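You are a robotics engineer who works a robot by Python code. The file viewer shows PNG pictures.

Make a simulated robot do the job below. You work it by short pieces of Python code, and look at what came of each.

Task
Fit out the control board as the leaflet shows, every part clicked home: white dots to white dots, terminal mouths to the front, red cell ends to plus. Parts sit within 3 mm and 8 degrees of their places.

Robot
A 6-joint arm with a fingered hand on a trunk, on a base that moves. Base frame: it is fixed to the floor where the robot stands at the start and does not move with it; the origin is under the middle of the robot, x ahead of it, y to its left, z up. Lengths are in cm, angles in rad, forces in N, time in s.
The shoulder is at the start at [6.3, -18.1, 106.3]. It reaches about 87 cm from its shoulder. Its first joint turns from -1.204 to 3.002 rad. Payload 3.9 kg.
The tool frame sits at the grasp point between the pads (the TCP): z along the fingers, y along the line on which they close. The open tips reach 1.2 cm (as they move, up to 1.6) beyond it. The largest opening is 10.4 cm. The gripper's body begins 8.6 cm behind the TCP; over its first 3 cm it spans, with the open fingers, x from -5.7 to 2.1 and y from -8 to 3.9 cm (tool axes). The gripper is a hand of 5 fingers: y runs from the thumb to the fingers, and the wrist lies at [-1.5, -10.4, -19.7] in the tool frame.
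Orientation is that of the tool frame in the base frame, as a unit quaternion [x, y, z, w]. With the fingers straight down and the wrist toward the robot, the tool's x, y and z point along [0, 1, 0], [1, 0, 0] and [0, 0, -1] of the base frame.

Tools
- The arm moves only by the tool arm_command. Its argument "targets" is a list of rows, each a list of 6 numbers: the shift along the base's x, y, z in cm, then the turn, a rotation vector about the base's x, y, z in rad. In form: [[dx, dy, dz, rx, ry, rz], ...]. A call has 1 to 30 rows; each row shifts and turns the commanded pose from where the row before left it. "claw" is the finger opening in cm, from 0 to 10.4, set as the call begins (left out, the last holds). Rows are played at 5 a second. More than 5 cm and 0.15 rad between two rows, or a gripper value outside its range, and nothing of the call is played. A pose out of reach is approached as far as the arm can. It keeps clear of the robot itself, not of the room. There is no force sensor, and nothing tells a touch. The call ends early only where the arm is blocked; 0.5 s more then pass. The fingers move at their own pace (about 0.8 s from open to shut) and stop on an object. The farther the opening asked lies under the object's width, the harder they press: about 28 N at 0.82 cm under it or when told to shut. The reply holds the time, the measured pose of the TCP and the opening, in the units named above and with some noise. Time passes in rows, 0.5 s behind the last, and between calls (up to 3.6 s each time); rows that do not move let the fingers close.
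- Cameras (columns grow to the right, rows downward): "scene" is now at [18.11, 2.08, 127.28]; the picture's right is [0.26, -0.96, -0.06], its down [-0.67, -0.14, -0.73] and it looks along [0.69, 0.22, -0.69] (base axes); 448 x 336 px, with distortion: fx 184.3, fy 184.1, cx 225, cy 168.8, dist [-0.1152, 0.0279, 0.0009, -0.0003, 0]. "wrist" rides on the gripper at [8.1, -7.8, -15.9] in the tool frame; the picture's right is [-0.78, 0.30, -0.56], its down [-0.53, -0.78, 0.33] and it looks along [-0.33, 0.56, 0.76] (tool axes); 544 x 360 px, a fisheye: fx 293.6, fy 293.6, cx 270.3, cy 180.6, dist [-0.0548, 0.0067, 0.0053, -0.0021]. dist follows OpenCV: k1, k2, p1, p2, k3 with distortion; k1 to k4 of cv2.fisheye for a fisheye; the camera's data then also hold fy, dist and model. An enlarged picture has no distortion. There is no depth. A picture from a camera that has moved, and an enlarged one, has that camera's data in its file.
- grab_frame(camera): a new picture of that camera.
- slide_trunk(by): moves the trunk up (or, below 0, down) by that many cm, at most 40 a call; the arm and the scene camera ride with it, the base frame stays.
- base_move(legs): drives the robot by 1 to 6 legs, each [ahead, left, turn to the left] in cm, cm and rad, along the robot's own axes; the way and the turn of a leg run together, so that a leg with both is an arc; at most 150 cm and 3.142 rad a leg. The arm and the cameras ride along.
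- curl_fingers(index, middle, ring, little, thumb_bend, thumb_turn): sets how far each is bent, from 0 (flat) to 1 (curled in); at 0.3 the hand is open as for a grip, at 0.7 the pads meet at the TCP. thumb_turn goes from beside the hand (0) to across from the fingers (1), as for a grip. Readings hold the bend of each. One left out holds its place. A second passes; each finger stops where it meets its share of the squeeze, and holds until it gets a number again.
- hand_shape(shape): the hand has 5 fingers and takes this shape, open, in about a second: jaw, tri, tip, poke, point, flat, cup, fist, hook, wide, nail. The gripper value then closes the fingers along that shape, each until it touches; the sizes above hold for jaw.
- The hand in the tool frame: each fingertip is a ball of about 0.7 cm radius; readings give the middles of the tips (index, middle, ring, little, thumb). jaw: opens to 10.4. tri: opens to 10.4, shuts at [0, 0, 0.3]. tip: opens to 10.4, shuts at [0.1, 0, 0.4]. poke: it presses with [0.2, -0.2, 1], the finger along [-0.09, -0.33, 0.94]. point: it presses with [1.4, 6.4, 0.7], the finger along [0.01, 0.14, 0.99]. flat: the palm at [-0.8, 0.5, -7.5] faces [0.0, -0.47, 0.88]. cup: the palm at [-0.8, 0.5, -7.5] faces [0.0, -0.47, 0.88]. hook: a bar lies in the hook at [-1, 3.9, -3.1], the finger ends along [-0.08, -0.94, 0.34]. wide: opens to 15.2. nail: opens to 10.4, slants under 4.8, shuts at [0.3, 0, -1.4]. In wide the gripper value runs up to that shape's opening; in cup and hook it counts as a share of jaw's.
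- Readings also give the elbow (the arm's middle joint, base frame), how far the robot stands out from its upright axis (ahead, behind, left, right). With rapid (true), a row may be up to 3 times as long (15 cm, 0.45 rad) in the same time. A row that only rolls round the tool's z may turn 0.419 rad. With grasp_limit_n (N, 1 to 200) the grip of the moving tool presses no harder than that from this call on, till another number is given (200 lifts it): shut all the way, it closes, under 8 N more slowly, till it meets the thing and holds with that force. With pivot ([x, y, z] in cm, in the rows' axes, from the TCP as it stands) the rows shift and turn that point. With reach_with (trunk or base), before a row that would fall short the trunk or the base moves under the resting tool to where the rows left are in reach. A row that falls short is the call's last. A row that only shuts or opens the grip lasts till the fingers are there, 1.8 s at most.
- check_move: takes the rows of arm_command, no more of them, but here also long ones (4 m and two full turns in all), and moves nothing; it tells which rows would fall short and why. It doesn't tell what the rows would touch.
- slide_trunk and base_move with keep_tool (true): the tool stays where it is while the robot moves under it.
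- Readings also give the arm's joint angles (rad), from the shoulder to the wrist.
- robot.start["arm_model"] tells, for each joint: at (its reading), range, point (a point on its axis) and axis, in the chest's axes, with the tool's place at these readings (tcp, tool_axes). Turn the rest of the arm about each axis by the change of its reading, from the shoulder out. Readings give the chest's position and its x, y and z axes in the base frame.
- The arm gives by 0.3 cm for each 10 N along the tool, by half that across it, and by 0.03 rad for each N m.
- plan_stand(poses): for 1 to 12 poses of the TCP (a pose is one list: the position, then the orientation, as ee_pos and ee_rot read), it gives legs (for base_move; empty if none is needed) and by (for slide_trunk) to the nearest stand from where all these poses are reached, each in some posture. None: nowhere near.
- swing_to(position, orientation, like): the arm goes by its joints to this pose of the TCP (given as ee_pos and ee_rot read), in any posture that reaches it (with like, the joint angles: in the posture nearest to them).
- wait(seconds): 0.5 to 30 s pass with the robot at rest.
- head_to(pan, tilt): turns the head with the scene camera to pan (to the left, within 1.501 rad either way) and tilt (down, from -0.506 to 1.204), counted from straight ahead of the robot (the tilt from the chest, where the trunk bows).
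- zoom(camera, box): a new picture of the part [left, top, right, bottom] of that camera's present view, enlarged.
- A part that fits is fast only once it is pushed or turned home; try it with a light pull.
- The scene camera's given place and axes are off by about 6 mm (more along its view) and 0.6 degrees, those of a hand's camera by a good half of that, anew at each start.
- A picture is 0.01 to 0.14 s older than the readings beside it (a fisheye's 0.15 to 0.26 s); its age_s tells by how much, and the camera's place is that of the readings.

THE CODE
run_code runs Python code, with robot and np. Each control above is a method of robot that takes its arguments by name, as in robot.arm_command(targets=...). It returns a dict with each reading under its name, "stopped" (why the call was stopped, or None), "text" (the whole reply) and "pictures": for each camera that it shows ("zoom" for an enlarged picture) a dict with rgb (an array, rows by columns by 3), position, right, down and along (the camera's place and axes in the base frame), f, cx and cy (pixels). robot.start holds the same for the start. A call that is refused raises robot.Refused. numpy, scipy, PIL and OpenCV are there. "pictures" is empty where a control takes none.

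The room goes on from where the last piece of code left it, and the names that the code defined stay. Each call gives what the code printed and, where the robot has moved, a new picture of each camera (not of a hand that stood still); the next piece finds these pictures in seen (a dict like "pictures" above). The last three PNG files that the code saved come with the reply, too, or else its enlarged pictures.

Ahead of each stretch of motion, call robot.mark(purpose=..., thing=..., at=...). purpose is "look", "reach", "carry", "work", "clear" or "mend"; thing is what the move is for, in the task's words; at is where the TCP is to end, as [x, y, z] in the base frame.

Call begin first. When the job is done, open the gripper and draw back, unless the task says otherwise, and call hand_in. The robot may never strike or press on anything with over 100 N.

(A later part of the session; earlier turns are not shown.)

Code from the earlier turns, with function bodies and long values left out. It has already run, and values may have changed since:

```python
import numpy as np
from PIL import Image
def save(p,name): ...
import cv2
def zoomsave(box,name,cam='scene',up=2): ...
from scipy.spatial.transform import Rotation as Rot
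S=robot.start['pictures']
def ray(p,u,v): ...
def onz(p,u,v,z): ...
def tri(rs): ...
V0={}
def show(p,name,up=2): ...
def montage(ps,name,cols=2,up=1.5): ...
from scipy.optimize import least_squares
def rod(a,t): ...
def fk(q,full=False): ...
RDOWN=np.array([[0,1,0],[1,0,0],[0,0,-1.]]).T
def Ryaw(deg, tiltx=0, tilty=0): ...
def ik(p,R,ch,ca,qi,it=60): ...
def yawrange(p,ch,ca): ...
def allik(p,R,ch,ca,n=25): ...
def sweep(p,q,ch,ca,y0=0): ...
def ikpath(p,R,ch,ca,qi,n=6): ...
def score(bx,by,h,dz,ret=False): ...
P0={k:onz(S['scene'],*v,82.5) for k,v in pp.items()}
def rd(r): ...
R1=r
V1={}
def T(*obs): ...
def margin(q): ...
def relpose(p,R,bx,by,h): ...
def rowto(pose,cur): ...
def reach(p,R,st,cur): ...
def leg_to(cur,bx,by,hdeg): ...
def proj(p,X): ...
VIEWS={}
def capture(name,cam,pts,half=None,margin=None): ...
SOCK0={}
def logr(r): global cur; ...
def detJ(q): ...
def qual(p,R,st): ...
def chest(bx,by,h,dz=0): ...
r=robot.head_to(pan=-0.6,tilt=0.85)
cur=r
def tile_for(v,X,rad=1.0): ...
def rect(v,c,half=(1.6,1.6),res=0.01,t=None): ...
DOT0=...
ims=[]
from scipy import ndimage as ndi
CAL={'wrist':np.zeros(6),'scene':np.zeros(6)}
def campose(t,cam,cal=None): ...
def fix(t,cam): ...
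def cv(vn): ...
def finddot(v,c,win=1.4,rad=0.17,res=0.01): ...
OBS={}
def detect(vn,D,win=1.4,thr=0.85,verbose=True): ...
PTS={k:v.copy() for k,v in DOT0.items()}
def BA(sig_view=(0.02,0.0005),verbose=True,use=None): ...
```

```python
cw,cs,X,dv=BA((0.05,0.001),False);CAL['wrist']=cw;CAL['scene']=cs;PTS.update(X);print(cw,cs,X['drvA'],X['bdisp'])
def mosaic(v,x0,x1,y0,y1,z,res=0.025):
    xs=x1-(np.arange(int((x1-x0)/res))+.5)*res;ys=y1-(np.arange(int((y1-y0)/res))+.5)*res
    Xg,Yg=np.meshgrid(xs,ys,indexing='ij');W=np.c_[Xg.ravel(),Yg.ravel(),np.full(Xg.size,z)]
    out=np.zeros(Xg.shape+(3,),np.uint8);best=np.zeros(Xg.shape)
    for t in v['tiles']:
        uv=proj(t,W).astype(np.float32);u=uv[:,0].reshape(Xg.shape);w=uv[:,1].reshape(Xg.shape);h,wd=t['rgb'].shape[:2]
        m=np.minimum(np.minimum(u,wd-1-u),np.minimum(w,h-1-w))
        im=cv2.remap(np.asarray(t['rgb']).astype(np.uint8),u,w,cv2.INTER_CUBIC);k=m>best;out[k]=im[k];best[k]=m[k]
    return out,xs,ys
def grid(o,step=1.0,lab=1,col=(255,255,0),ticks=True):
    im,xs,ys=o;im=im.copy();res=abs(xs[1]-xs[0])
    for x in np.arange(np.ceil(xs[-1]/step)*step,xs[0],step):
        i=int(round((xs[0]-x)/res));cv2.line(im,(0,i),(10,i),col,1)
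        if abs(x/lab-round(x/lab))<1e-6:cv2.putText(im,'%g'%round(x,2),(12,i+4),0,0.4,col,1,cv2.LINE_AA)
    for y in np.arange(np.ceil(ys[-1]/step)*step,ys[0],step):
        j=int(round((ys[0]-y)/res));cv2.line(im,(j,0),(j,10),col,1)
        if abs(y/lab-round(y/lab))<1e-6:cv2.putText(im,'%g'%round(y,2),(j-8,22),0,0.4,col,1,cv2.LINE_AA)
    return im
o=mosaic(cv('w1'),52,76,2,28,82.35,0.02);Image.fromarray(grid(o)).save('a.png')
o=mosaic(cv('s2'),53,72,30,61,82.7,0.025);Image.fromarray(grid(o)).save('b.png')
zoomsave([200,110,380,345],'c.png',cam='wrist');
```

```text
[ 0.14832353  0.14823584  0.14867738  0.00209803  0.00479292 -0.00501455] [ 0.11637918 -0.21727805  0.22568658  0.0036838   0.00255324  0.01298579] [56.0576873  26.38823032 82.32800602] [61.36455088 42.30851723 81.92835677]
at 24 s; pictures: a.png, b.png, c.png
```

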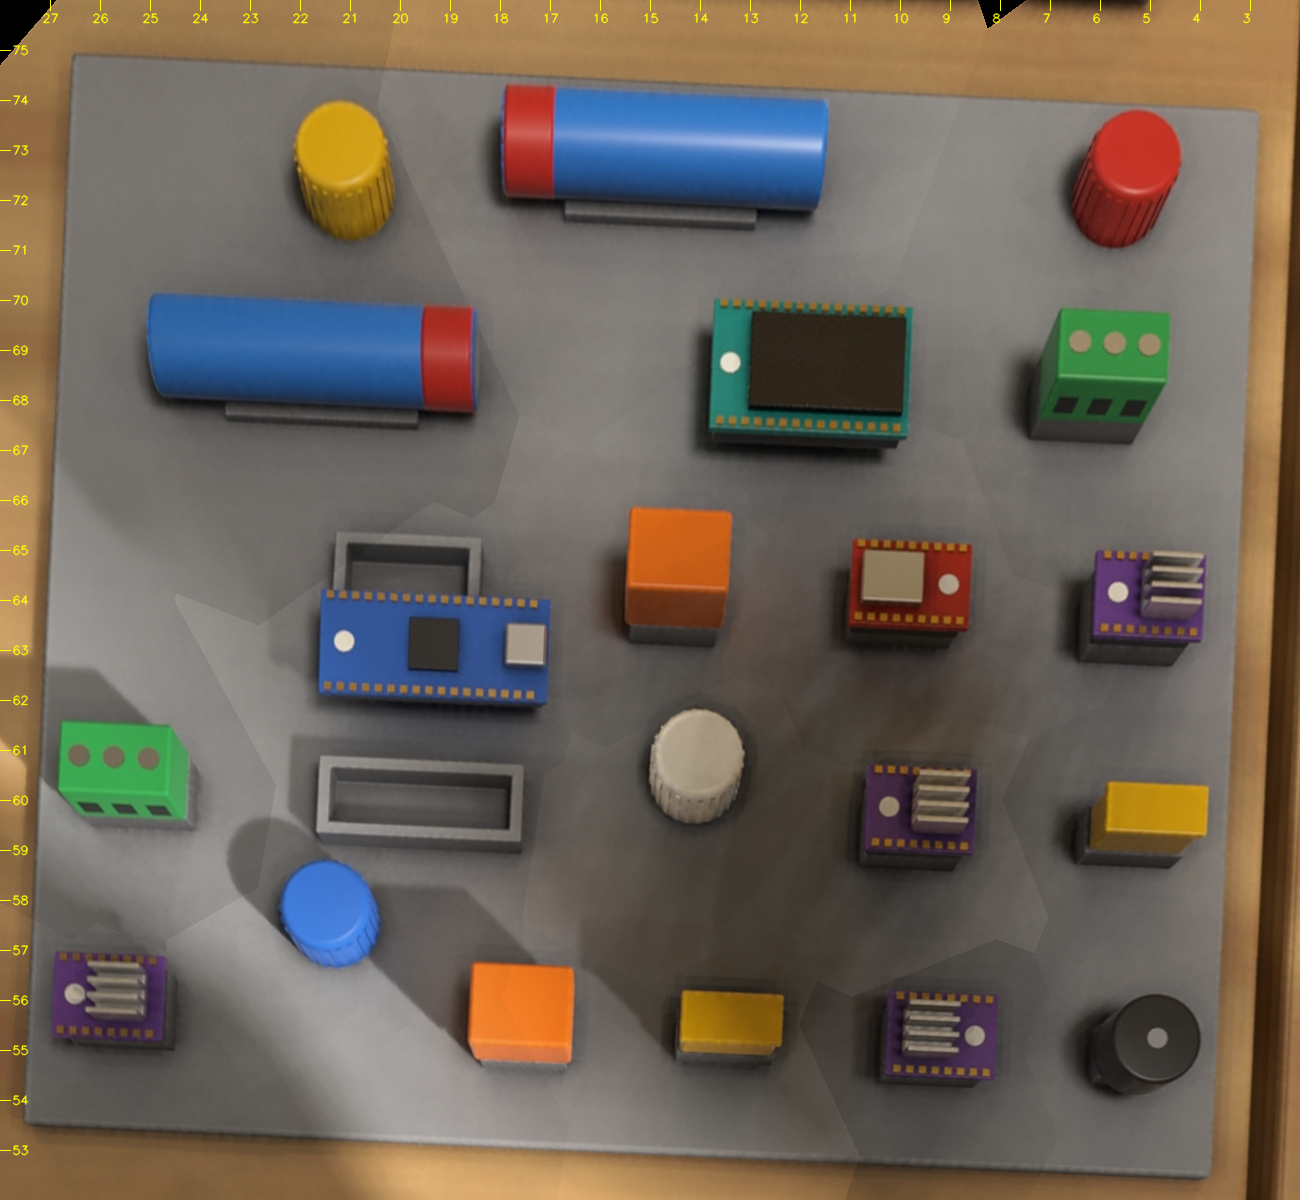

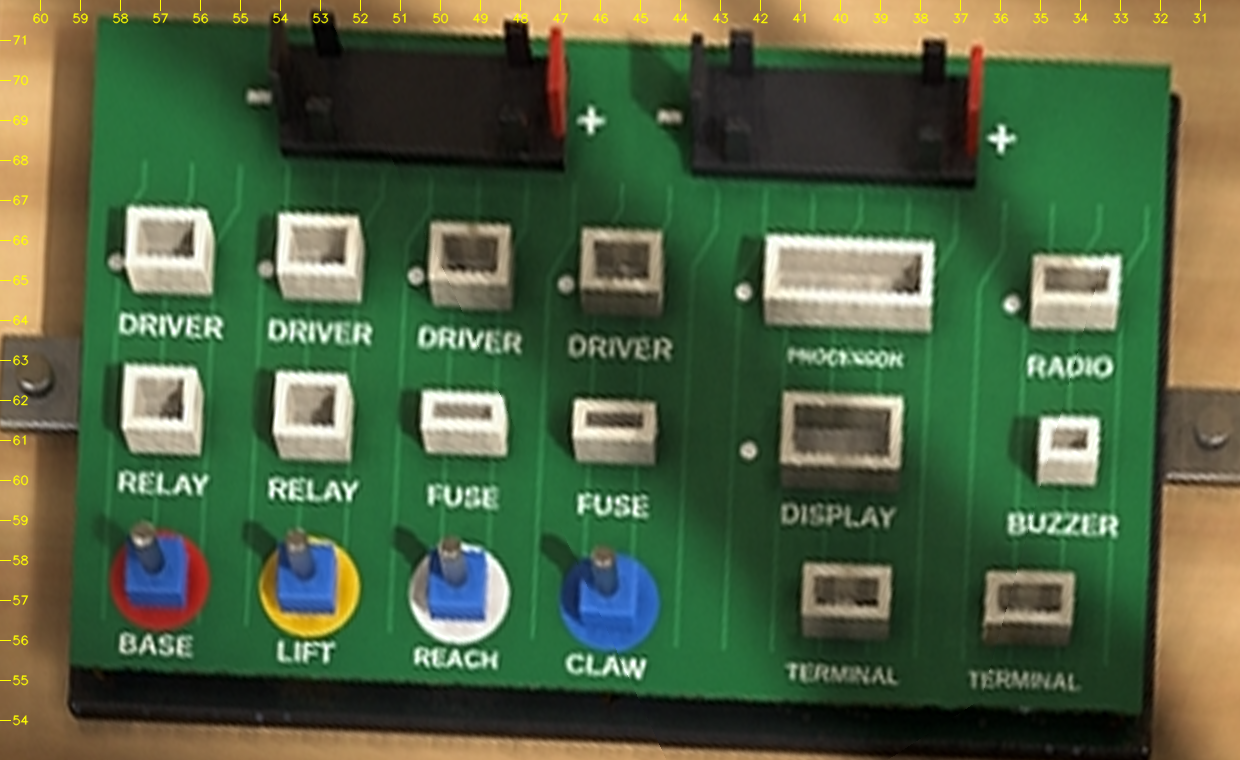

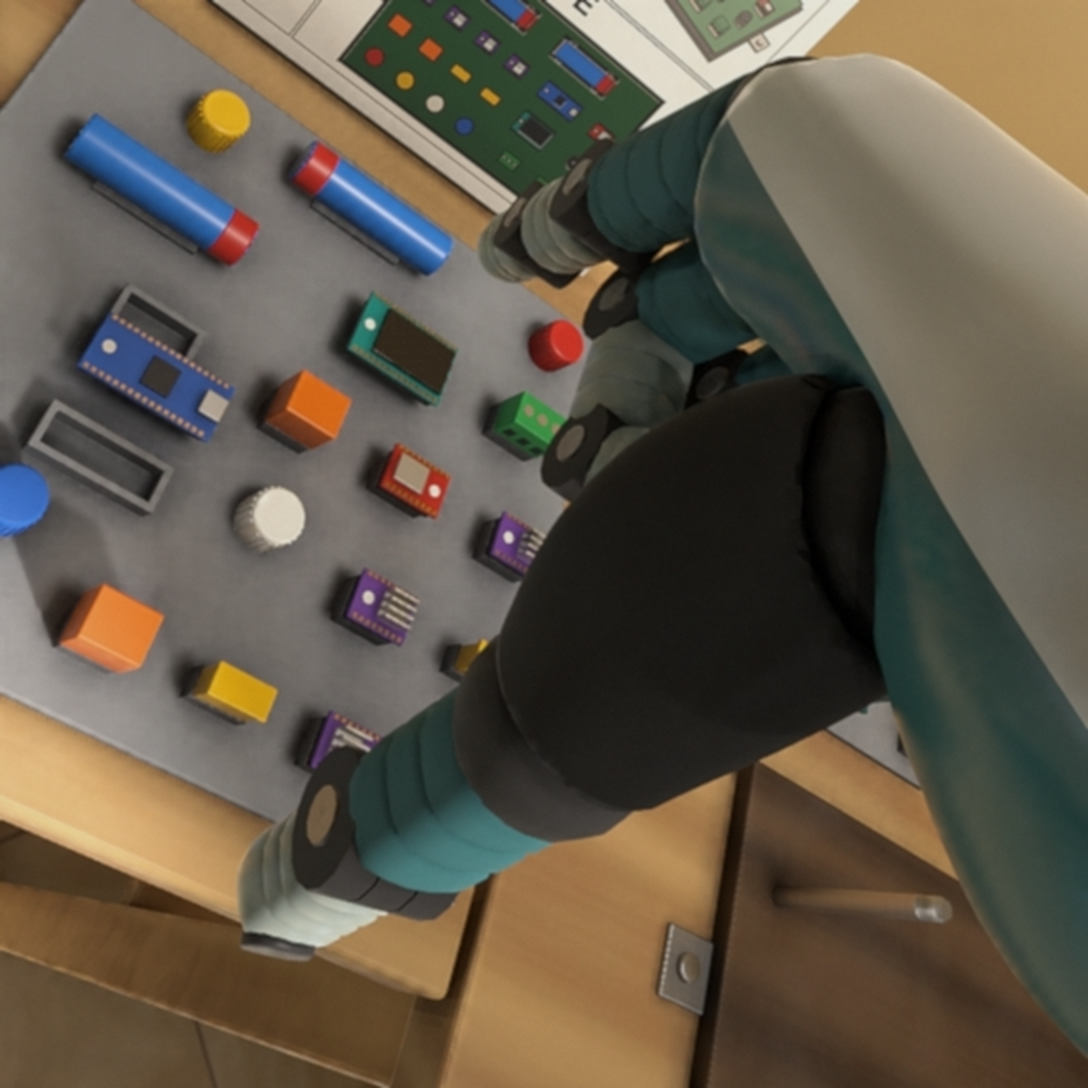

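```python
print(VIEWS['w2']['full']['position'],VIEWS['w2']['full']['along'],seen['wrist']['position'],seen['wrist']['along'],seen['scene']['position'])
MS=[]
def addms(p,r):
    R=Rot.from_quat(r['ee_rot']).as_matrix();o,Rc=campose(p,'wrist',np.zeros(6));MS.append((R.T@(o-np.array(r['ee_pos'])),R.T@Rc))
addms(S['wrist'],robot.start);addms(V1['w'],R1);addms(VIEWS['w2']['full'],VIEWS['w2']['cur']);addms(seen['wrist'],cur)
for m in MS:print(m[0].round(3),Rot.from_matrix(m[1]).as_rotvec().round(4))
MP=np.array([8.1,-7.8,-15.9]);MR=Rot.from_matrix([m[1] for m in MS]).mean().as_matrix()
def tcp_of(p):
    o,Rc=campose(p,'wrist',np.zeros(6));R=Rc@MR.T;return o-R@MP,R
def now():
    return tcp_of(robot.grab_frame(camera='wrist')['pictures']['wrist'])
def ypr(R):
    e=Rot.from_matrix(R@RDOWN.T).as_euler('zyx',degrees=True);return e.round(2)
p,R=now();print(p,ypr(R))
def rows_path(p0,R0,wps,vmax=3.0,wmax=0.12,ease=True):
    """waypoints [(pos,R)] -> rows, corners rounded by the arm's lag"""
    rows=[];p=np.array(p0,float);R=R0
    for w in wps:
        pw,Rw=np.array(w[0],float),w[1];vm=w[2] if len(w)>2 else vmax
        d=pw-p;rv=Rot.from_matrix(Rw@R.T).as_rotvec()
        n=max(1,int(np.ceil(max(np.linalg.norm(d)/vm,np.linalg.norm(rv)/wmax)-1e-6)))
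        rows+=[np.r_[d/n,rv/n].tolist()]*n;p,R=pw,Rw
    return rows
YAW=-2.4
rows=rows_path(p,R,[((56.0,25.7,88.5),Ryaw(YAW))]);print(len(rows),robot.check_move(targets=rows)['text'])
```

```text
[ 47.94  26.46 114.82] [ 0.542  -0.3564 -0.7611] [ 47.95  26.46 114.82] [ 0.5419 -0.356  -0.7613] [  9.59  40.63 146.72]
[  8.153  -8.012 -15.997] [-0.676   0.67    2.5093]
[  8.121  -7.861 -15.699] [-0.6732  0.6691  2.5057]
[  7.938  -7.873 -15.807] [-0.6761  0.6724  2.505 ]
[  7.905  -7.851 -15.83 ] [-0.6728  0.6729  2.5076]
[55.42745612 18.0734257  98.91361696] [-2.35 -0.06  0.1 ]
5 every row is in reach
fingertips at the last pose, as now bent (base frame): [[61.6, 25.6, 88.4], [55.6, 24.9, 93.4], [55.2, 23.4, 94.2], [55.1, 22.3, 94.8], [50.1, 26.1, 88.5]]
at 24 s; pictures: scene, wrist
```

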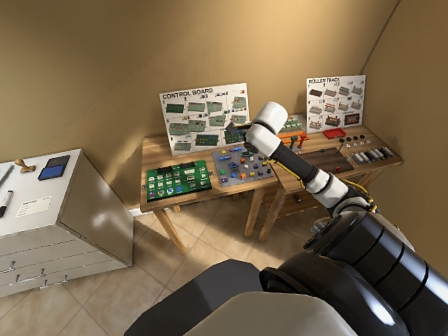

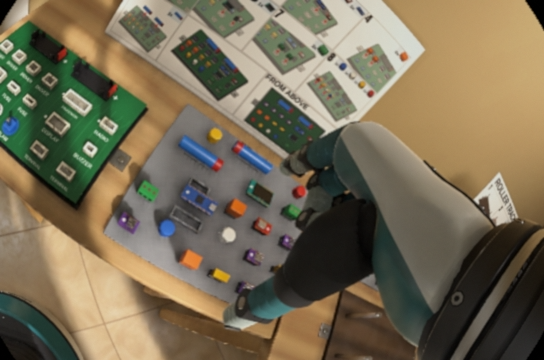

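```python
def go(wps,claw=None,vmax=3.0,wmax=0.12,pre=None,post=0,quiet=False,start=None,**kw):
    global cur
    p,R=start or now()
    rows=(pre or [])+rows_path(p,R,wps,vmax,wmax)+[[0]*6]*post
    a=dict(targets=rows,**kw)
    if claw is not None:a['claw']=claw
    cur=robot.arm_command(**a);p,R=now()
    if cur['stopped'] or 'short' in cur['text']:print('!!',cur['text'])
    if not quiet:print('t',cur['time_s'],'rows',len(rows),'tcp',p.round(2),ypr(R),'ee',cur['ee_pos'],'w',cur['width'],'tips',cur['fingertips'][0],cur['fingertips'][4],'q',np.round(cur['joint angles'],2))
    return p,R
robot.mark(purpose='reach',thing='first driver',at=[56.0,25.7,82.7])
go([((56.0,25.7,88.5),Ryaw(YAW))],claw=3.2)
def at(k,z=None):
    X=np.array(PTS[k]);return X
NEAR=[P0[k]+[0.6,0.3,0] for k in('drvA','term1','kblue','proc','relay1','cell1','kyel','cell2','relay2','disp')]+[SOCK0[k]+[1.2,0.8,-0.4] for k in SOCK0]
capture('w3','wrist',NEAR);capture('s3','scene',list(P0.values())+list(SOCK0.values())+[[56,25.7,88.5]])
v=cv('w3');show(tile_for(v,PTS['drvA']),'a.png');show(tile_for(v,SOCK0['T2']+[1.2,.8,-.4]),'b.png');show(tile_for(cv('s3'),[56,25.7,86]),'c.png')
```

```text
t 26.4 rows 5 tcp [55.9  25.79 88.48] [-2.41  0.01  0.14] ee [56.06, 26.0, 88.68] w 2.58 tips [0.01, 2.18, 0.38] [-0.04, -2.29, 0.2] q [ 0.15  0.27  0.    1.96  0.03 -1.48  0.41]
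at 27 s; pictures: scene, wrist, a.png, b.png, c.png
```

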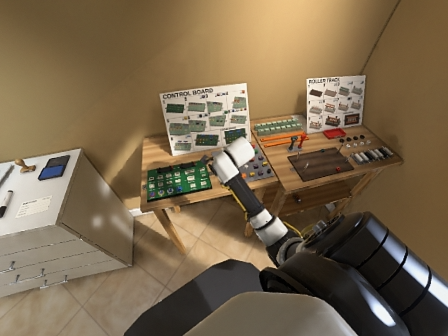

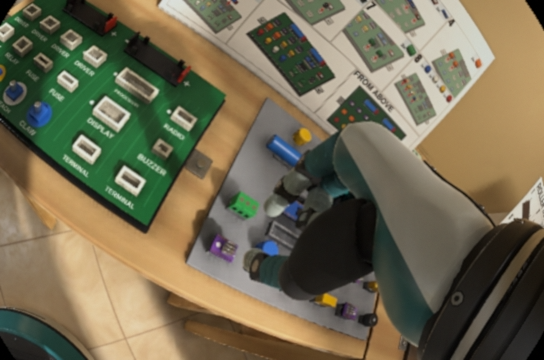

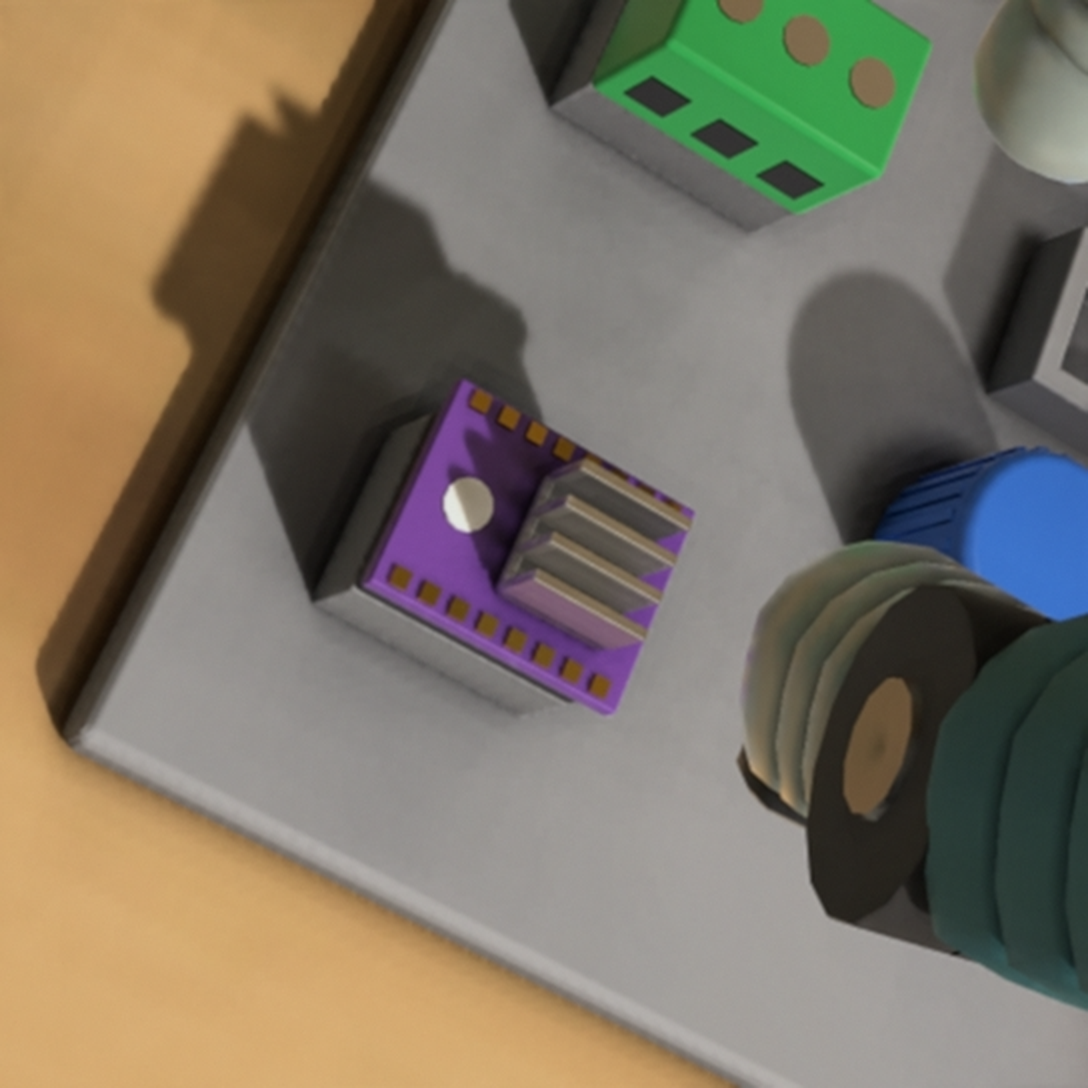

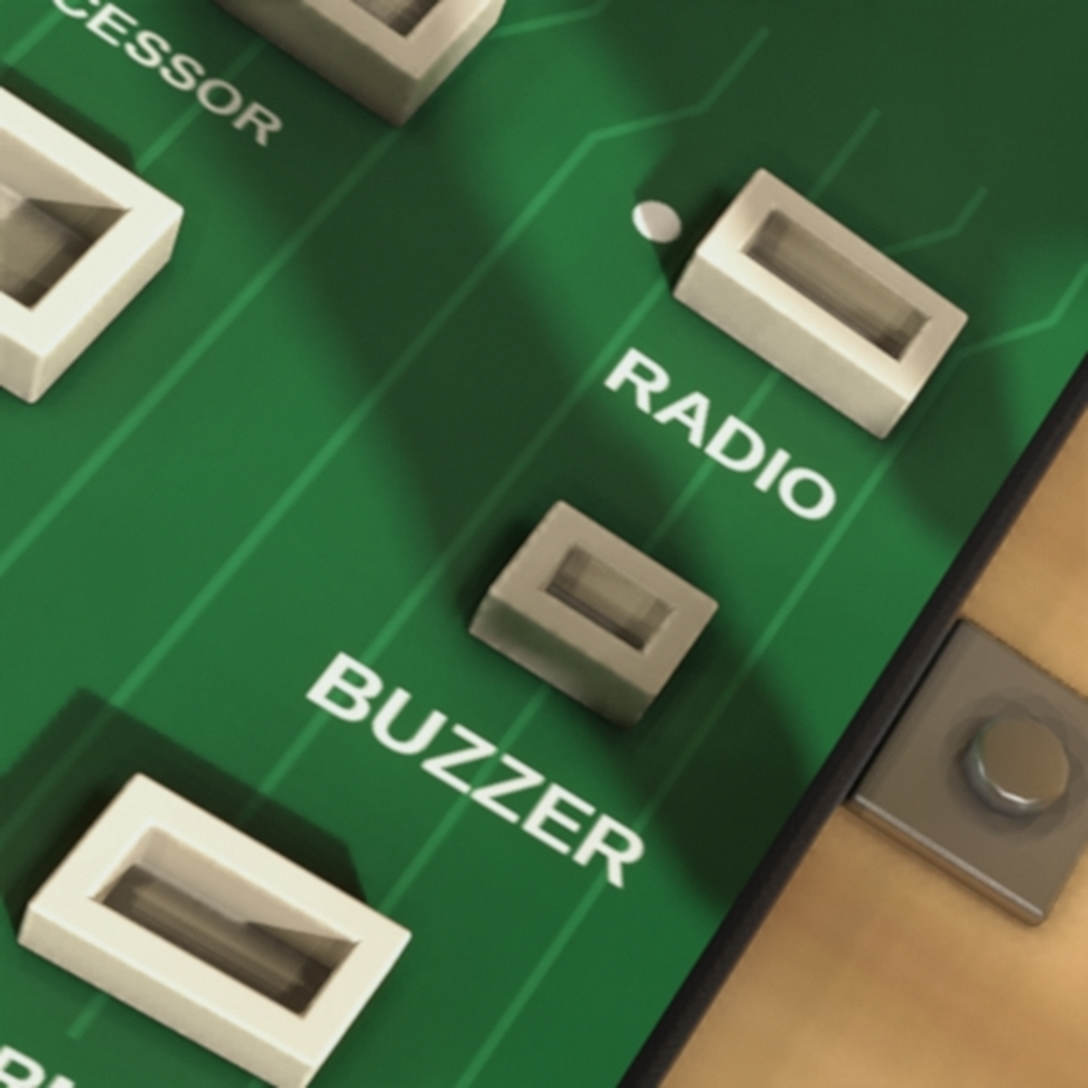

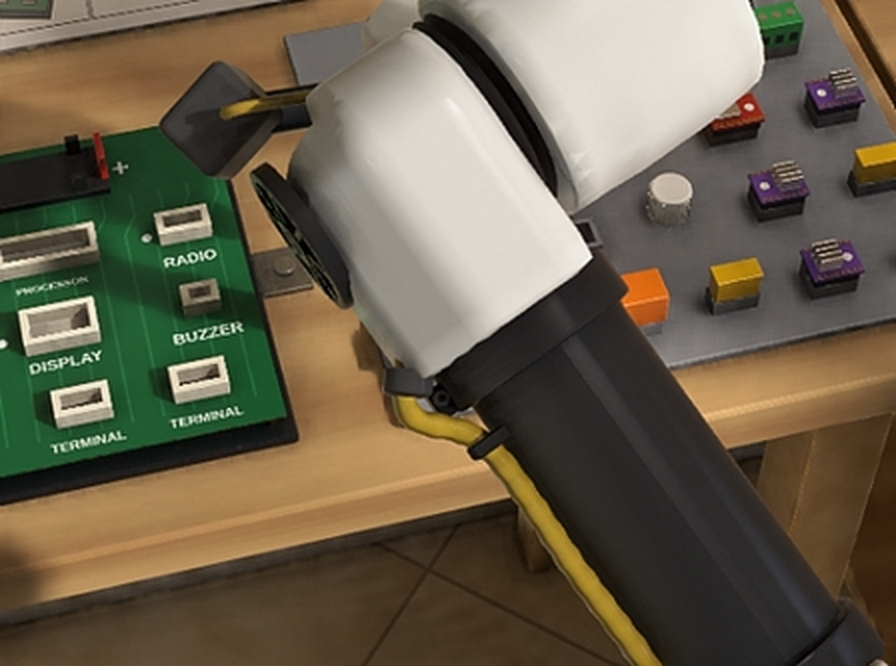

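```python
for k,s in zip(('bS1','bS2','bS3','bS4'),((65.45,58.1),(65.3,54.35),(65.1,50.6),(64.9,46.85))):
    o=cv('s2')['tiles'][0]['position'];X=np.array([*s,82.7]);PTS[k]=o+(X-o)*(81.95-o[2])/(82.7-o[2])
for k in('bproc','bradio'):
    o=cv('s2')['tiles'][0]['position'];PTS[k]=o+(PTS[k]-o)*(81.95-o[2])/(PTS[k][2]-o[2])
for vn in('s1','s2','s3','w1','w2','w3'): detect(vn,PTS,0.7,0.88)
cw,cs,X,dv=BA((0.05,0.001));CAL['wrist']=cw;CAL['scene']=cs;PTS.update(X)
def tipview(name='a.png',box=(205,170,325,290),up=2,extra=None):
    t=fix(robot.zoom(camera='wrist',box=list(box))['pictures']['zoom'],'wrist');p,R=now()
    im=cv2.resize(np.asarray(t['rgb']).astype(np.uint8),None,fx=up,fy=up,interpolation=cv2.INTER_CUBIC)
    for i in(0,4):
        X=p+R@cur['fingertips'][i];uv=(proj(t,X)[0]+.5)*up-.5;rr=0.7*t['f']*up/((X-t['position'])@t['along'])
        cv2.circle(im,tuple(int(a) for a in uv),int(rr),(255,0,0),1,cv2.LINE_AA)
    Image.fromarray(im).save(name);return t
tipview();
```

```text
s1 drvA 0.97 r0.213 [-0.01  0.02]; drvC 0.96 r0.218 [-0.02  0.04]; drvD 0.98 r0.211 [-0.    0.03]; proc 0.97 r0.218 [-0.    0.04]; radio 0.99 r0.204 [0.   0.03]; disp 0.97 r0.212 [-0.    0.05]; buzzer 0.98 r0.203 [-0.    0.03]; bdisp 0.98 r0.208 [0.02 0.04]; bproc 0.96 r0.214 [0.01 0.05]; bradio 0.97 r0.208 [-0.02  0.03]; bS3 0.93 r0.207 [-0.04  0.02]; bS4 0.94 r0.202 [-0.01  0.02]
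s2 drvA 0.90 r0.187 [-0.01  0.03]; drvC 0.97 r0.201 [0.01 0.03]; drvD 0.96 r0.198 [-0.01  0.02]; proc 0.95 r0.215 [0.02 0.02]; radio 0.93 r0.201 [0.01 0.03]; disp 0.96 r0.190 [-0.01  0.02]; buzzer 0.97 r0.193 [0.02 0.03]; bdisp 0.97 r0.206 [-0.01  0.  ]; bproc 0.97 r0.202 [-0.01  0.01]; bradio 0.95 r0.201 [-0.04  0.01]; bS3 0.94 r0.204 [-0.05  0.01]; bS4 0.96 r0.203 [-0.01  0.  ]
s3 drvB 0.90 r0.212 [0.02 0.01]; drvC 0.96 r0.196 [0.03 0.02]; drvD 0.96 r0.197 [-0.01  0.02]; radio 0.96 r0.193 [-0.    0.01]; buzzer 0.97 r0.199 [0.02 0.  ]; bdisp 0.97 r0.204 [0.03 0.03]; bproc 0.95 r0.209 [0.03 0.03]; bradio 0.94 r0.213 [-0.    0.03]; bS2 0.91 r0.202 [-0.02  0.  ]; bS3 0.95 r0.202 [0.01 0.01]; bS4 0.95 r0.198 [0.04 0.01]
w1 drvA 0.92 r0.205 [0.07 0.12]; drvB 0.96 r0.202 [0.05 0.1 ]; drvC 0.97 r0.207 [0.06 0.1 ]; drvD 0.99 r0.205 [0.06 0.1 ]; proc 0.98 r0.212 [0.08 0.11]; radio 0.99 r0.202 [0.06 0.1 ]; disp 0.99 r0.207 [0.07 0.1 ]; buzzer 0.99 r0.199 [0.05 0.1 ]
w2 drvC 0.99 r0.203 [-0.03 -0.09]; drvD 0.99 r0.203 [-0.02 -0.09]; proc 0.98 r0.211 [-0.04 -0.09]; radio 1.00 r0.203 [-0.02 -0.09]; disp 0.99 r0.207 [-0.03 -0.09]; bdisp 0.98 r0.210 [-0.05 -0.11]
w3 bdisp 0.98 r0.203 [-0.18 -0.25]; bradio 0.95 r0.209 [-0.24 -0.24]
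cost 16.67937234913497 n 146
wrist [ 0.1189  0.0405  0.127   0.0013  0.0057 -0.0061] +- [0.1883 0.1274 0.1601 0.0024 0.002  0.0016]
scene [ 0.0984 -0.2247  0.2754  0.0035  0.0031  0.0119] +- [0.1349 0.1775 0.172  0.0015 0.0016 0.0016]
  s0 rms cm 0.003 dv [-0.011 -0.012  0.002] [ 0.31 -0.19  0.04]
  s0b rms cm 0.004 dv [-0.01   0.     0.009] [ 0.04 -0.24  0.27]
  s1 rms cm 0.008 dv [0.006 0.019 0.007] [-0.71  0.09 -0.09]
  s2 rms cm 0.009 dv [ 0.007 -0.01  -0.024] [0.28 0.17 0.29]
  s3 rms cm 0.008 dv [0.009 0.001 0.009] [ 0.12  0.22 -0.34]
  w0b rms cm 0.016 dv [ 0.006 -0.006  0.001] [0.11 0.13 0.15]
  w1 rms cm 0.001 dv [0.051 0.12  0.035] [-0.93  0.92 -1.3 ]
  w2 rms cm 0.001 dv [-0.024  0.003  0.015] [-0.23 -0.38  0.61]
  w3 rms cm 0.001 dv [-0.026 -0.11  -0.048] [ 1.14 -0.42  0.22]
  bS2 [65.91 54.45 81.89] [3.23 0.81 3.73]
  bS3 [65.62 50.65 82.02] [0.77 0.19 0.91]
  bS4 [65.42 46.86 82.07] [0.73 0.16 0.87]
  bdisp [61.37 42.27 81.9 ] [0.13 0.13 0.24]
  bproc [65.67 42.41 81.55] [0.72 0.14 0.86]
  bradio [65.17 35.6  81.77] [0.21 0.13 0.31]
  buzzer [55.08  4.89 82.88] [0.14 0.14 0.23]
  disp [68.74 13.26 82.27] [0.14 0.15 0.23]
  drvA [56.06 26.36 82.34] [0.12 0.13 0.23]
  drvB [55.24  8.38 82.36] [0.14 0.14 0.23]
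  drvC [59.82 10.08 82.36] [0.14 0.14 0.23]
  drvD [64.11  5.51 82.37] [0.15 0.15 0.23]
  proc [63.14 20.99 82.29] [0.13 0.14 0.23]
  radio [64.27  8.9  82.36] [0.14 0.14 0.23]
at 27 s; pictures: a.png
```

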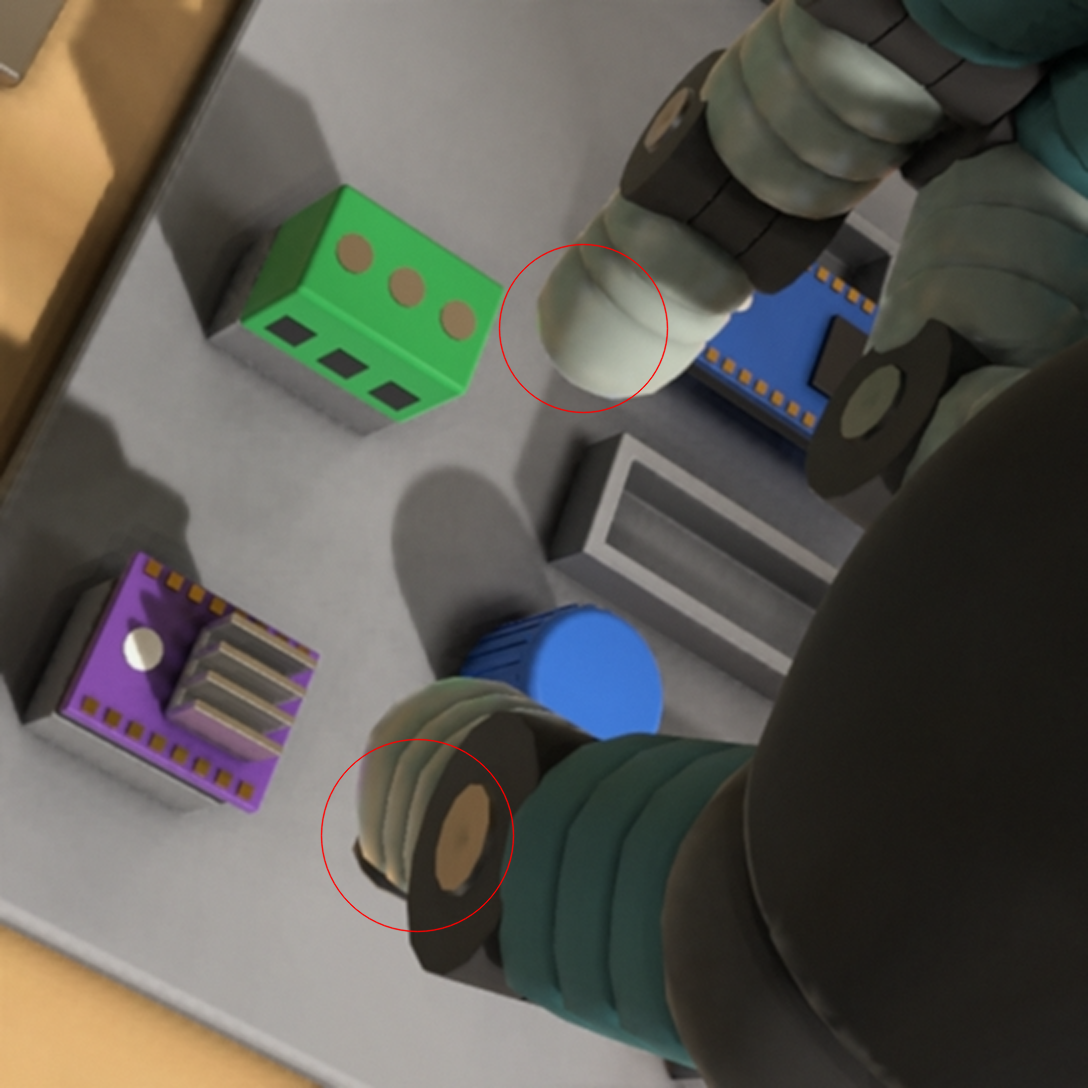

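```python
ZB=81.9
o=mosaic(cv('s2'),53,72,30,61,ZB,0.025);Image.fromarray(grid(o)).save('b.png')
o=mosaic(cv('w3'),53,72,30,61,ZB,0.025);Image.fromarray(grid(o)).save('a.png')
o=mosaic(cv('w2'),53,72,30,61,ZB,0.025);Image.fromarray(grid(o)).save('c.png')
```

```text
at 27 s; pictures: b.png, a.png, c.png
```

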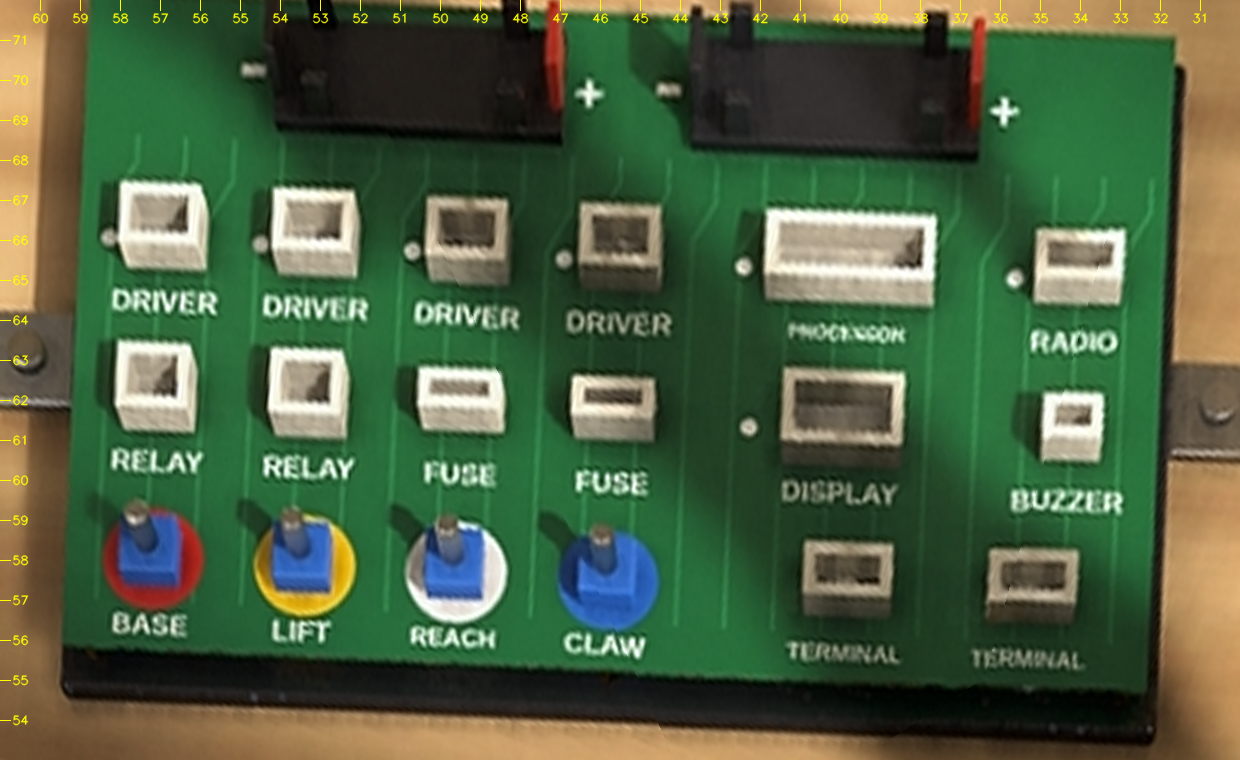

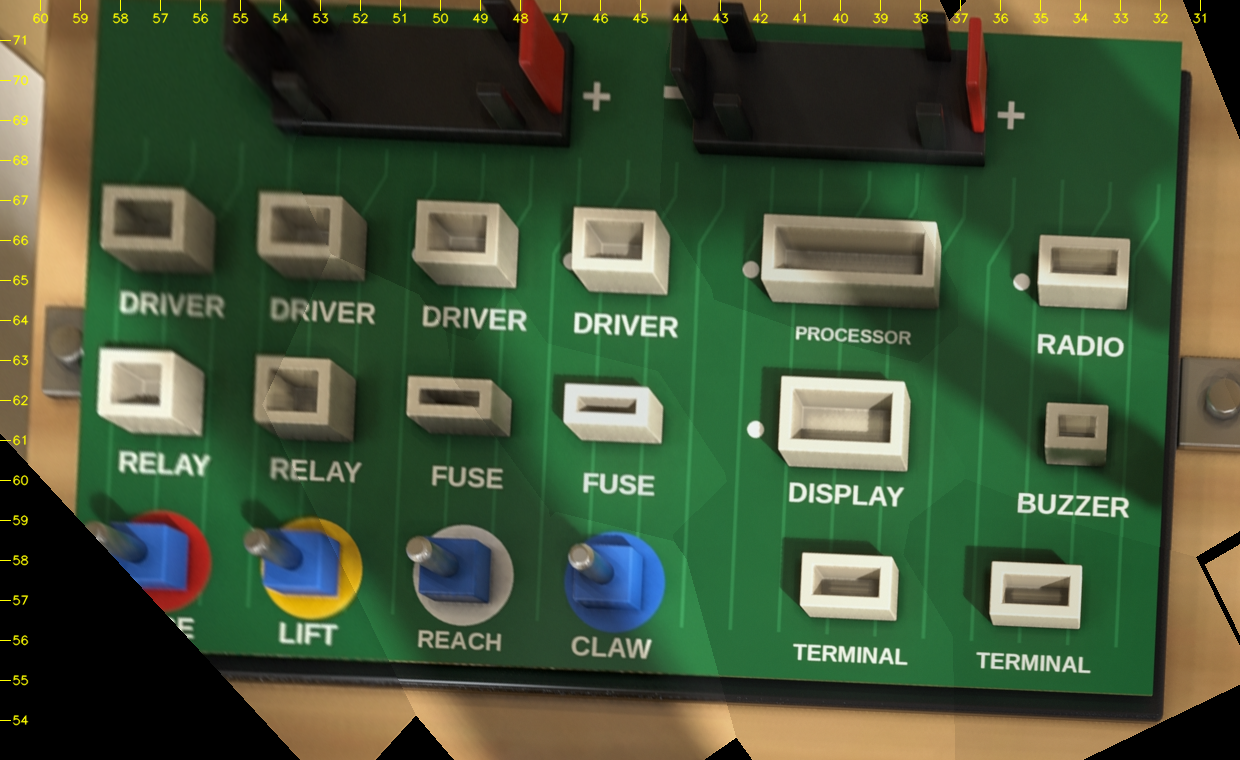

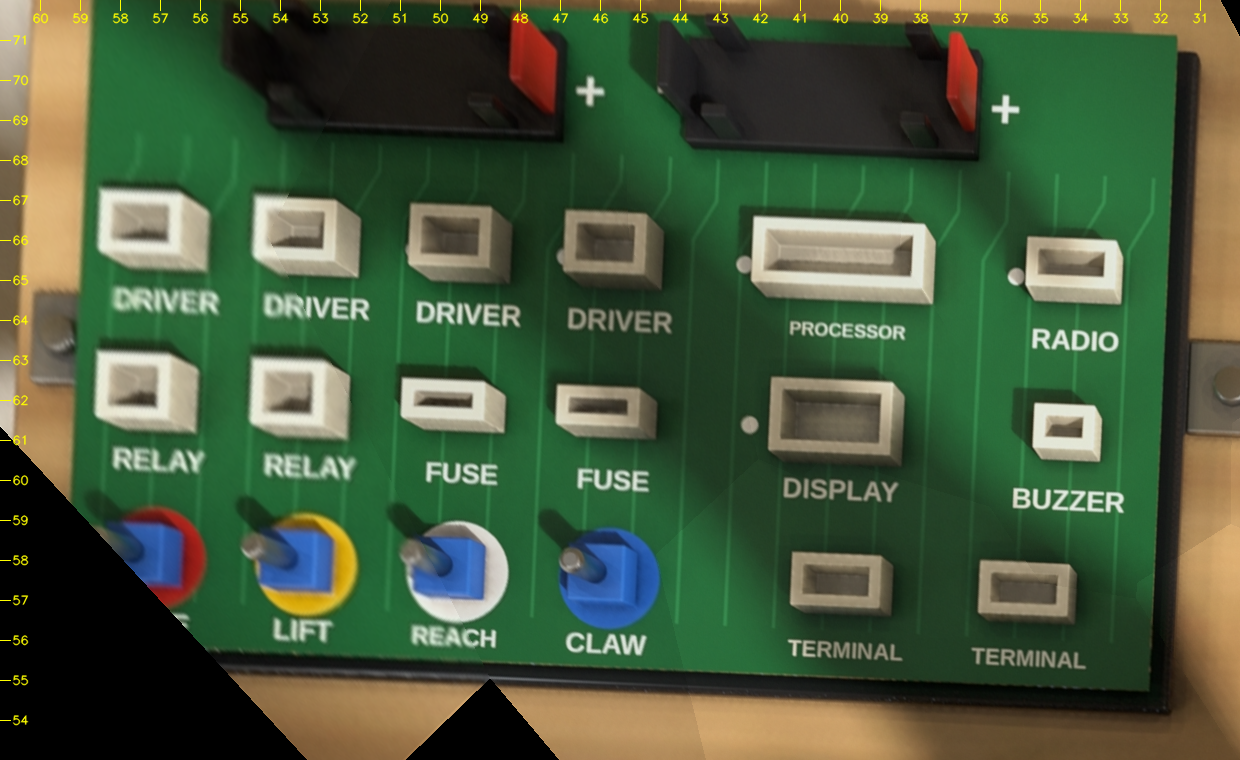

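```python
def px2w(j,i,x1=72,y1=61,res=0.025): return np.array([x1-(i+.5)*res,y1-(j+.5)*res])
LB=dict(tD1=(172,305,1.3),tD2=(322,312,1.3),tD3=(474,318,1.3),tD4=(625,324,1.3),tPr=(853,336,1.45),tRa=(1080,345,1.15),tR1=(164,464,1.2),tR2=(315,471,1.2),tF1=(467,477,1.0),tF2=(618,484,1.0),tDi=(846,495,1.5),tBu=(1073,505,1.45),tLi=(307,634,.85),tRe=(459,641,1.1),tCl=(611,647,1.1),tT1=(850,654,1.5),tT2=(1033,663,1.5),tP1=(597,96,.45),tP2=(1011,115,.45))
TPL={}
def gray(im): return im.min(2).astype(np.float32)
def mktpl(k,v,c,half):
    im,xs,ys=rect(v,c,half,0.01);TPL[k]=(ndi.gaussian_filter(gray(im),1.5),half);PTS[k]=np.array(c,float)
v=cv('w3')
for k,(j,i,h) in LB.items(): mktpl(k,v,np.r_[px2w(j,i),ZB],(0.42,h))
def findtpl(v,k,c,win=0.5):
    tp,half=TPL[k];t=tile_for(v,c,max(half)+0.1)
    if t is None:return None
    cs=proj(t,np.array(c)+np.array([[a*half[0],b*half[1],0] for a in(-1,1) for b in(-1,1)]));h,w=t['rgb'].shape[:2]
    if cs.min()<-3 or cs[:,0].max()>w+3 or cs[:,1].max()>h+3:return None
    im,xs,ys=rect(v,c,(half[0]+win,half[1]+win),0.01,t);sc=cv2.matchTemplate(ndi.gaussian_filter(gray(im),1.5),tp,cv2.TM_CCOEFF_NORMED)
    i,j=np.unravel_index(sc.argmax(),sc.shape)
    if not(0<i<sc.shape[0]-1 and 0<j<sc.shape[1]-1):return None
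    di=.5*(sc[i-1,j]-sc[i+1,j])/(sc[i-1,j]-2*sc[i,j]+sc[i+1,j]);dj=.5*(sc[i,j-1]-sc[i,j+1])/(sc[i,j-1]-2*sc[i,j]+sc[i,j+1])
    X=np.array([xs[0]-(i+di+(tp.shape[0]-1)/2)*.01,ys[0]-(j+dj+(tp.shape[1]-1)/2)*.01,c[2]]);uv=proj(t,X)[0]
    return dict(xy=((uv[0]-t['cx'])/t['f'],(uv[1]-t['cy'])/t['f']),sc=float(sc[i,j]),X=X,r=0,f=t['f'])
GONE=set()
def detect(vn,win=0.6,verbose=True,thr=(0.88,0.8)):
    v=cv(vn);out=[]
    for k,c in PTS.items():
        if (vn,k) in BAD or (k in GONE and (vn,k) not in OBS):continue
        d=findtpl(v,k,c,win) if k in TPL else finddot(v,c,win+0.35)
        if d and d['sc']>(thr[1] if k in TPL else thr[0]): OBS[(vn,k)]=d;out.append('%s %.2f %s'%(k,d['sc'],(d['X']-c)[:2].round(2)))
        else: OBS.pop((vn,k),None)
    if verbose: print(vn,'; '.join(out))
BAD={('s0','drvA'),('s0b','drvA'),('w0b','drvA')}
# terminal screws as extra mat features
v1=cv('w1')
for k,(j,i) in dict(sc1=(114,757),sc2=(1114,343)).items():
    X=np.r_[px2w(j,i,76,28,0.02),82.35];o=v1['tiles'][0]['position'];X=o+(X-o)*(83.1-o[2])/(X[2]-o[2]);mktpl(k,v1,X,(0.42,0.95))
for vn in('s0','s0b','s1','s2','s3','w1','w2','w3'): detect(vn,0.6,vn[0]=='w')
cw,cs,X,dv=BA((0.05,0.001))
```

```text
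w1 drvA 0.92 [0.12 0.18]; drvB 0.96 [0.1  0.15]; drvC 0.97 [0.11 0.15]; drvD 0.99 [0.11 0.15]; proc 0.98 [0.13 0.17]; radio 0.99 [0.11 0.15]; disp 0.99 [0.13 0.16]; buzzer 0.99 [0.1  0.15]; tPr 0.97 [0.28 0.43]; tRa 0.99 [0.27 0.39]; tBu 0.95 [0.25 0.4 ]; tT2 0.98 [0.23 0.4 ]; tP1 0.97 [0.32 0.47]; tP2 0.98 [0.31 0.4 ]; sc1 1.00 [-0. -0.]; sc2 1.00 [-0. -0.]
w2 drvC 0.99 [ 0.03 -0.04]; drvD 0.99 [ 0.04 -0.05]; proc 0.98 [ 0.02 -0.03]; radio 1.00 [ 0.04 -0.04]; disp 0.98 [ 0.03 -0.04]; bdisp 0.98 [ 0.01 -0.02]; tD1 0.82 [0.1  0.16]; tD2 0.97 [0.1  0.15]; tD3 0.83 [0.1  0.15]; tD4 0.99 [0.11 0.15]; tRa 1.00 [0.13 0.13]; tR1 0.99 [0.08 0.14]; tR2 0.90 [0.1  0.15]; tF1 0.98 [0.1  0.15]; tF2 1.00 [0.1  0.14]; tDi 0.99 [0.12 0.14]; tBu 0.99 [0.12 0.13]; tLi 0.99 [0.08 0.13]; tRe 0.88 [0.09 0.14]; tT1 0.95 [0.11 0.13]; tT2 1.00 [0.11 0.12]; tP1 0.99 [0.13 0.16]; tP2 0.99 [0.15 0.14]; sc1 0.89 [-0.12 -0.2 ]
w3 bdisp 0.98 [-0.11 -0.14]; bradio 0.95 [-0.13 -0.13]; tD1 0.96 [0.   0.01]; tD2 1.00 [-0.  0.]; tD3 1.00 [-0.  0.]; tD4 1.00 [-0.  0.]; tPr 1.00 [ 0. -0.]; tRa 1.00 [-0. -0.]; tR1 1.00 [ 0. -0.]; tR2 1.00 [ 0. -0.]; tF1 1.00 [0. 0.]; tF2 1.00 [-0.  0.]; tDi 1.00 [-0. -0.]; tBu 1.00 [ 0. -0.]; tLi 1.00 [-0.  0.]; tRe 1.00 [-0.  0.]; tCl 1.00 [-0.  0.]; tT1 1.00 [-0.  0.]; tT2 1.00 [-0. -0.]; tP1 1.00 [0. 0.]; tP2 1.00 [0. 0.]; sc1 0.95 [-0.27 -0.29]
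cost 31.960254780067572 n 434
wrist [ 0.0826  0.0692  0.1186  0.0025  0.0069 -0.0063] +- [0.176  0.1035 0.1464 0.0017 0.0014 0.0014]
scene [ 0.0926 -0.2371  0.2448  0.0035  0.0031  0.0116] +- [0.1173 0.1634 0.1601 0.0013 0.0013 0.0015]
  s0 rms cm 0.007 dv [-0.009 -0.014 -0.009] [ 0.19 -0.13 -0.36]
  s0b rms cm 0.005 dv [-0.014 -0.003  0.018] [ 0.03 -0.18  0.32]
  s1 rms cm 0.008 dv [ 0.01   0.016 -0.   ] [-0.55 -0.06  0.23]
  s2 rms cm 0.012 dv [ 0.005 -0.003 -0.02 ] [0.29 0.22 0.19]
  s3 rms cm 0.007 dv [0.008 0.002 0.013] [ 0.09  0.2  -0.21]
  w0b rms cm 0.014 dv [ 0.004 -0.004  0.001] [0.06 0.08 0.1 ]
  w1 rms cm 0.003 dv [0.039 0.136 0.036] [-0.57  1.4  -1.19]
  w2 rms cm 0.003 dv [0.008 0.012 0.003] [-0.2  -1.06  1.07]
  w3 rms cm 0.002 dv [-0.049 -0.151 -0.035] [ 0.82 -0.09 -0.24]
  bS2 [65.92 54.47 81.9 ] [3.23 0.81 3.73]
  bS3 [65.8  50.7  81.82] [0.62 0.16 0.75]
  bS4 [65.56 46.89 81.92] [0.61 0.14 0.74]
  bdisp [61.38 42.28 81.9 ] [0.12 0.11 0.21]
  bproc [65.81 42.43 81.4 ] [0.62 0.12 0.76]
  bradio [65.08 35.62 81.9 ] [0.15 0.12 0.24]
  buzzer [55.09  4.88 82.88] [0.13 0.13 0.21]
  disp [68.75 13.26 82.28] [0.13 0.13 0.22]
  drvA [56.07 26.35 82.32] [0.11 0.12 0.21]
  drvB [55.25  8.37 82.36] [0.12 0.12 0.21]
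  drvC [59.82 10.08 82.37] [0.12 0.12 0.21]
  drvD [64.12  5.51 82.38] [0.13 0.13 0.21]
  proc [63.15 20.99 82.28] [0.12 0.12 0.21]
  radio [64.28  8.89 82.37] [0.13 0.13 0.21]
  sc1 [60.44 25.3  83.08] [0.12 0.12 0.21]
  sc2 [68.53  5.8  83.12] [0.14 0.13 0.22]
  tBu [59.46 34.31 81.94] [0.11 0.11 0.21]
  tCl [55.91 45.87 81.9 ] [0.11 0.11 0.21]
  tD1 [64.46 56.87 81.92] [0.12 0.12 0.22]
  tD2 [64.29 53.11 81.92] [0.12 0.12 0.22]
  tD3 [64.13 49.3  81.93] [0.12 0.12 0.22]
  tD4 [63.99 45.53 81.92] [0.12 0.12 0.22]
  tDi [59.72 39.99 81.91] [0.11 0.11 0.21]
  tF1 [60.16 49.47 81.92] [0.11 0.11 0.21]
  tF2 [59.99 45.7  81.9 ] [0.11 0.11 0.21]
  tLi [56.22 53.47 81.9 ] [0.11 0.11 0.21]
  tP1 [69.71 46.24 81.91] [0.12 0.12 0.22]
  tP2 [69.24 35.87 81.93] [0.12 0.12 0.22]
  tPr [63.7  39.82 81.92] [0.12 0.12 0.21]
  tR1 [60.48 57.06 81.91] [0.12 0.11 0.22]
  tR2 [60.3  53.28 81.91] [0.12 0.11 0.22]
  tRa [63.48 34.13 81.93] [0.12 0.12 0.21]
  tRe [56.05 49.66 81.92] [0.11 0.11 0.21]
  tT1 [55.74 39.89 81.91] [0.11 0.11 0.21]
  tT2 [55.51 35.3  81.93] [0.11 0.11 0.21]
at 27 s; pictures: none, as the robot has not moved
```

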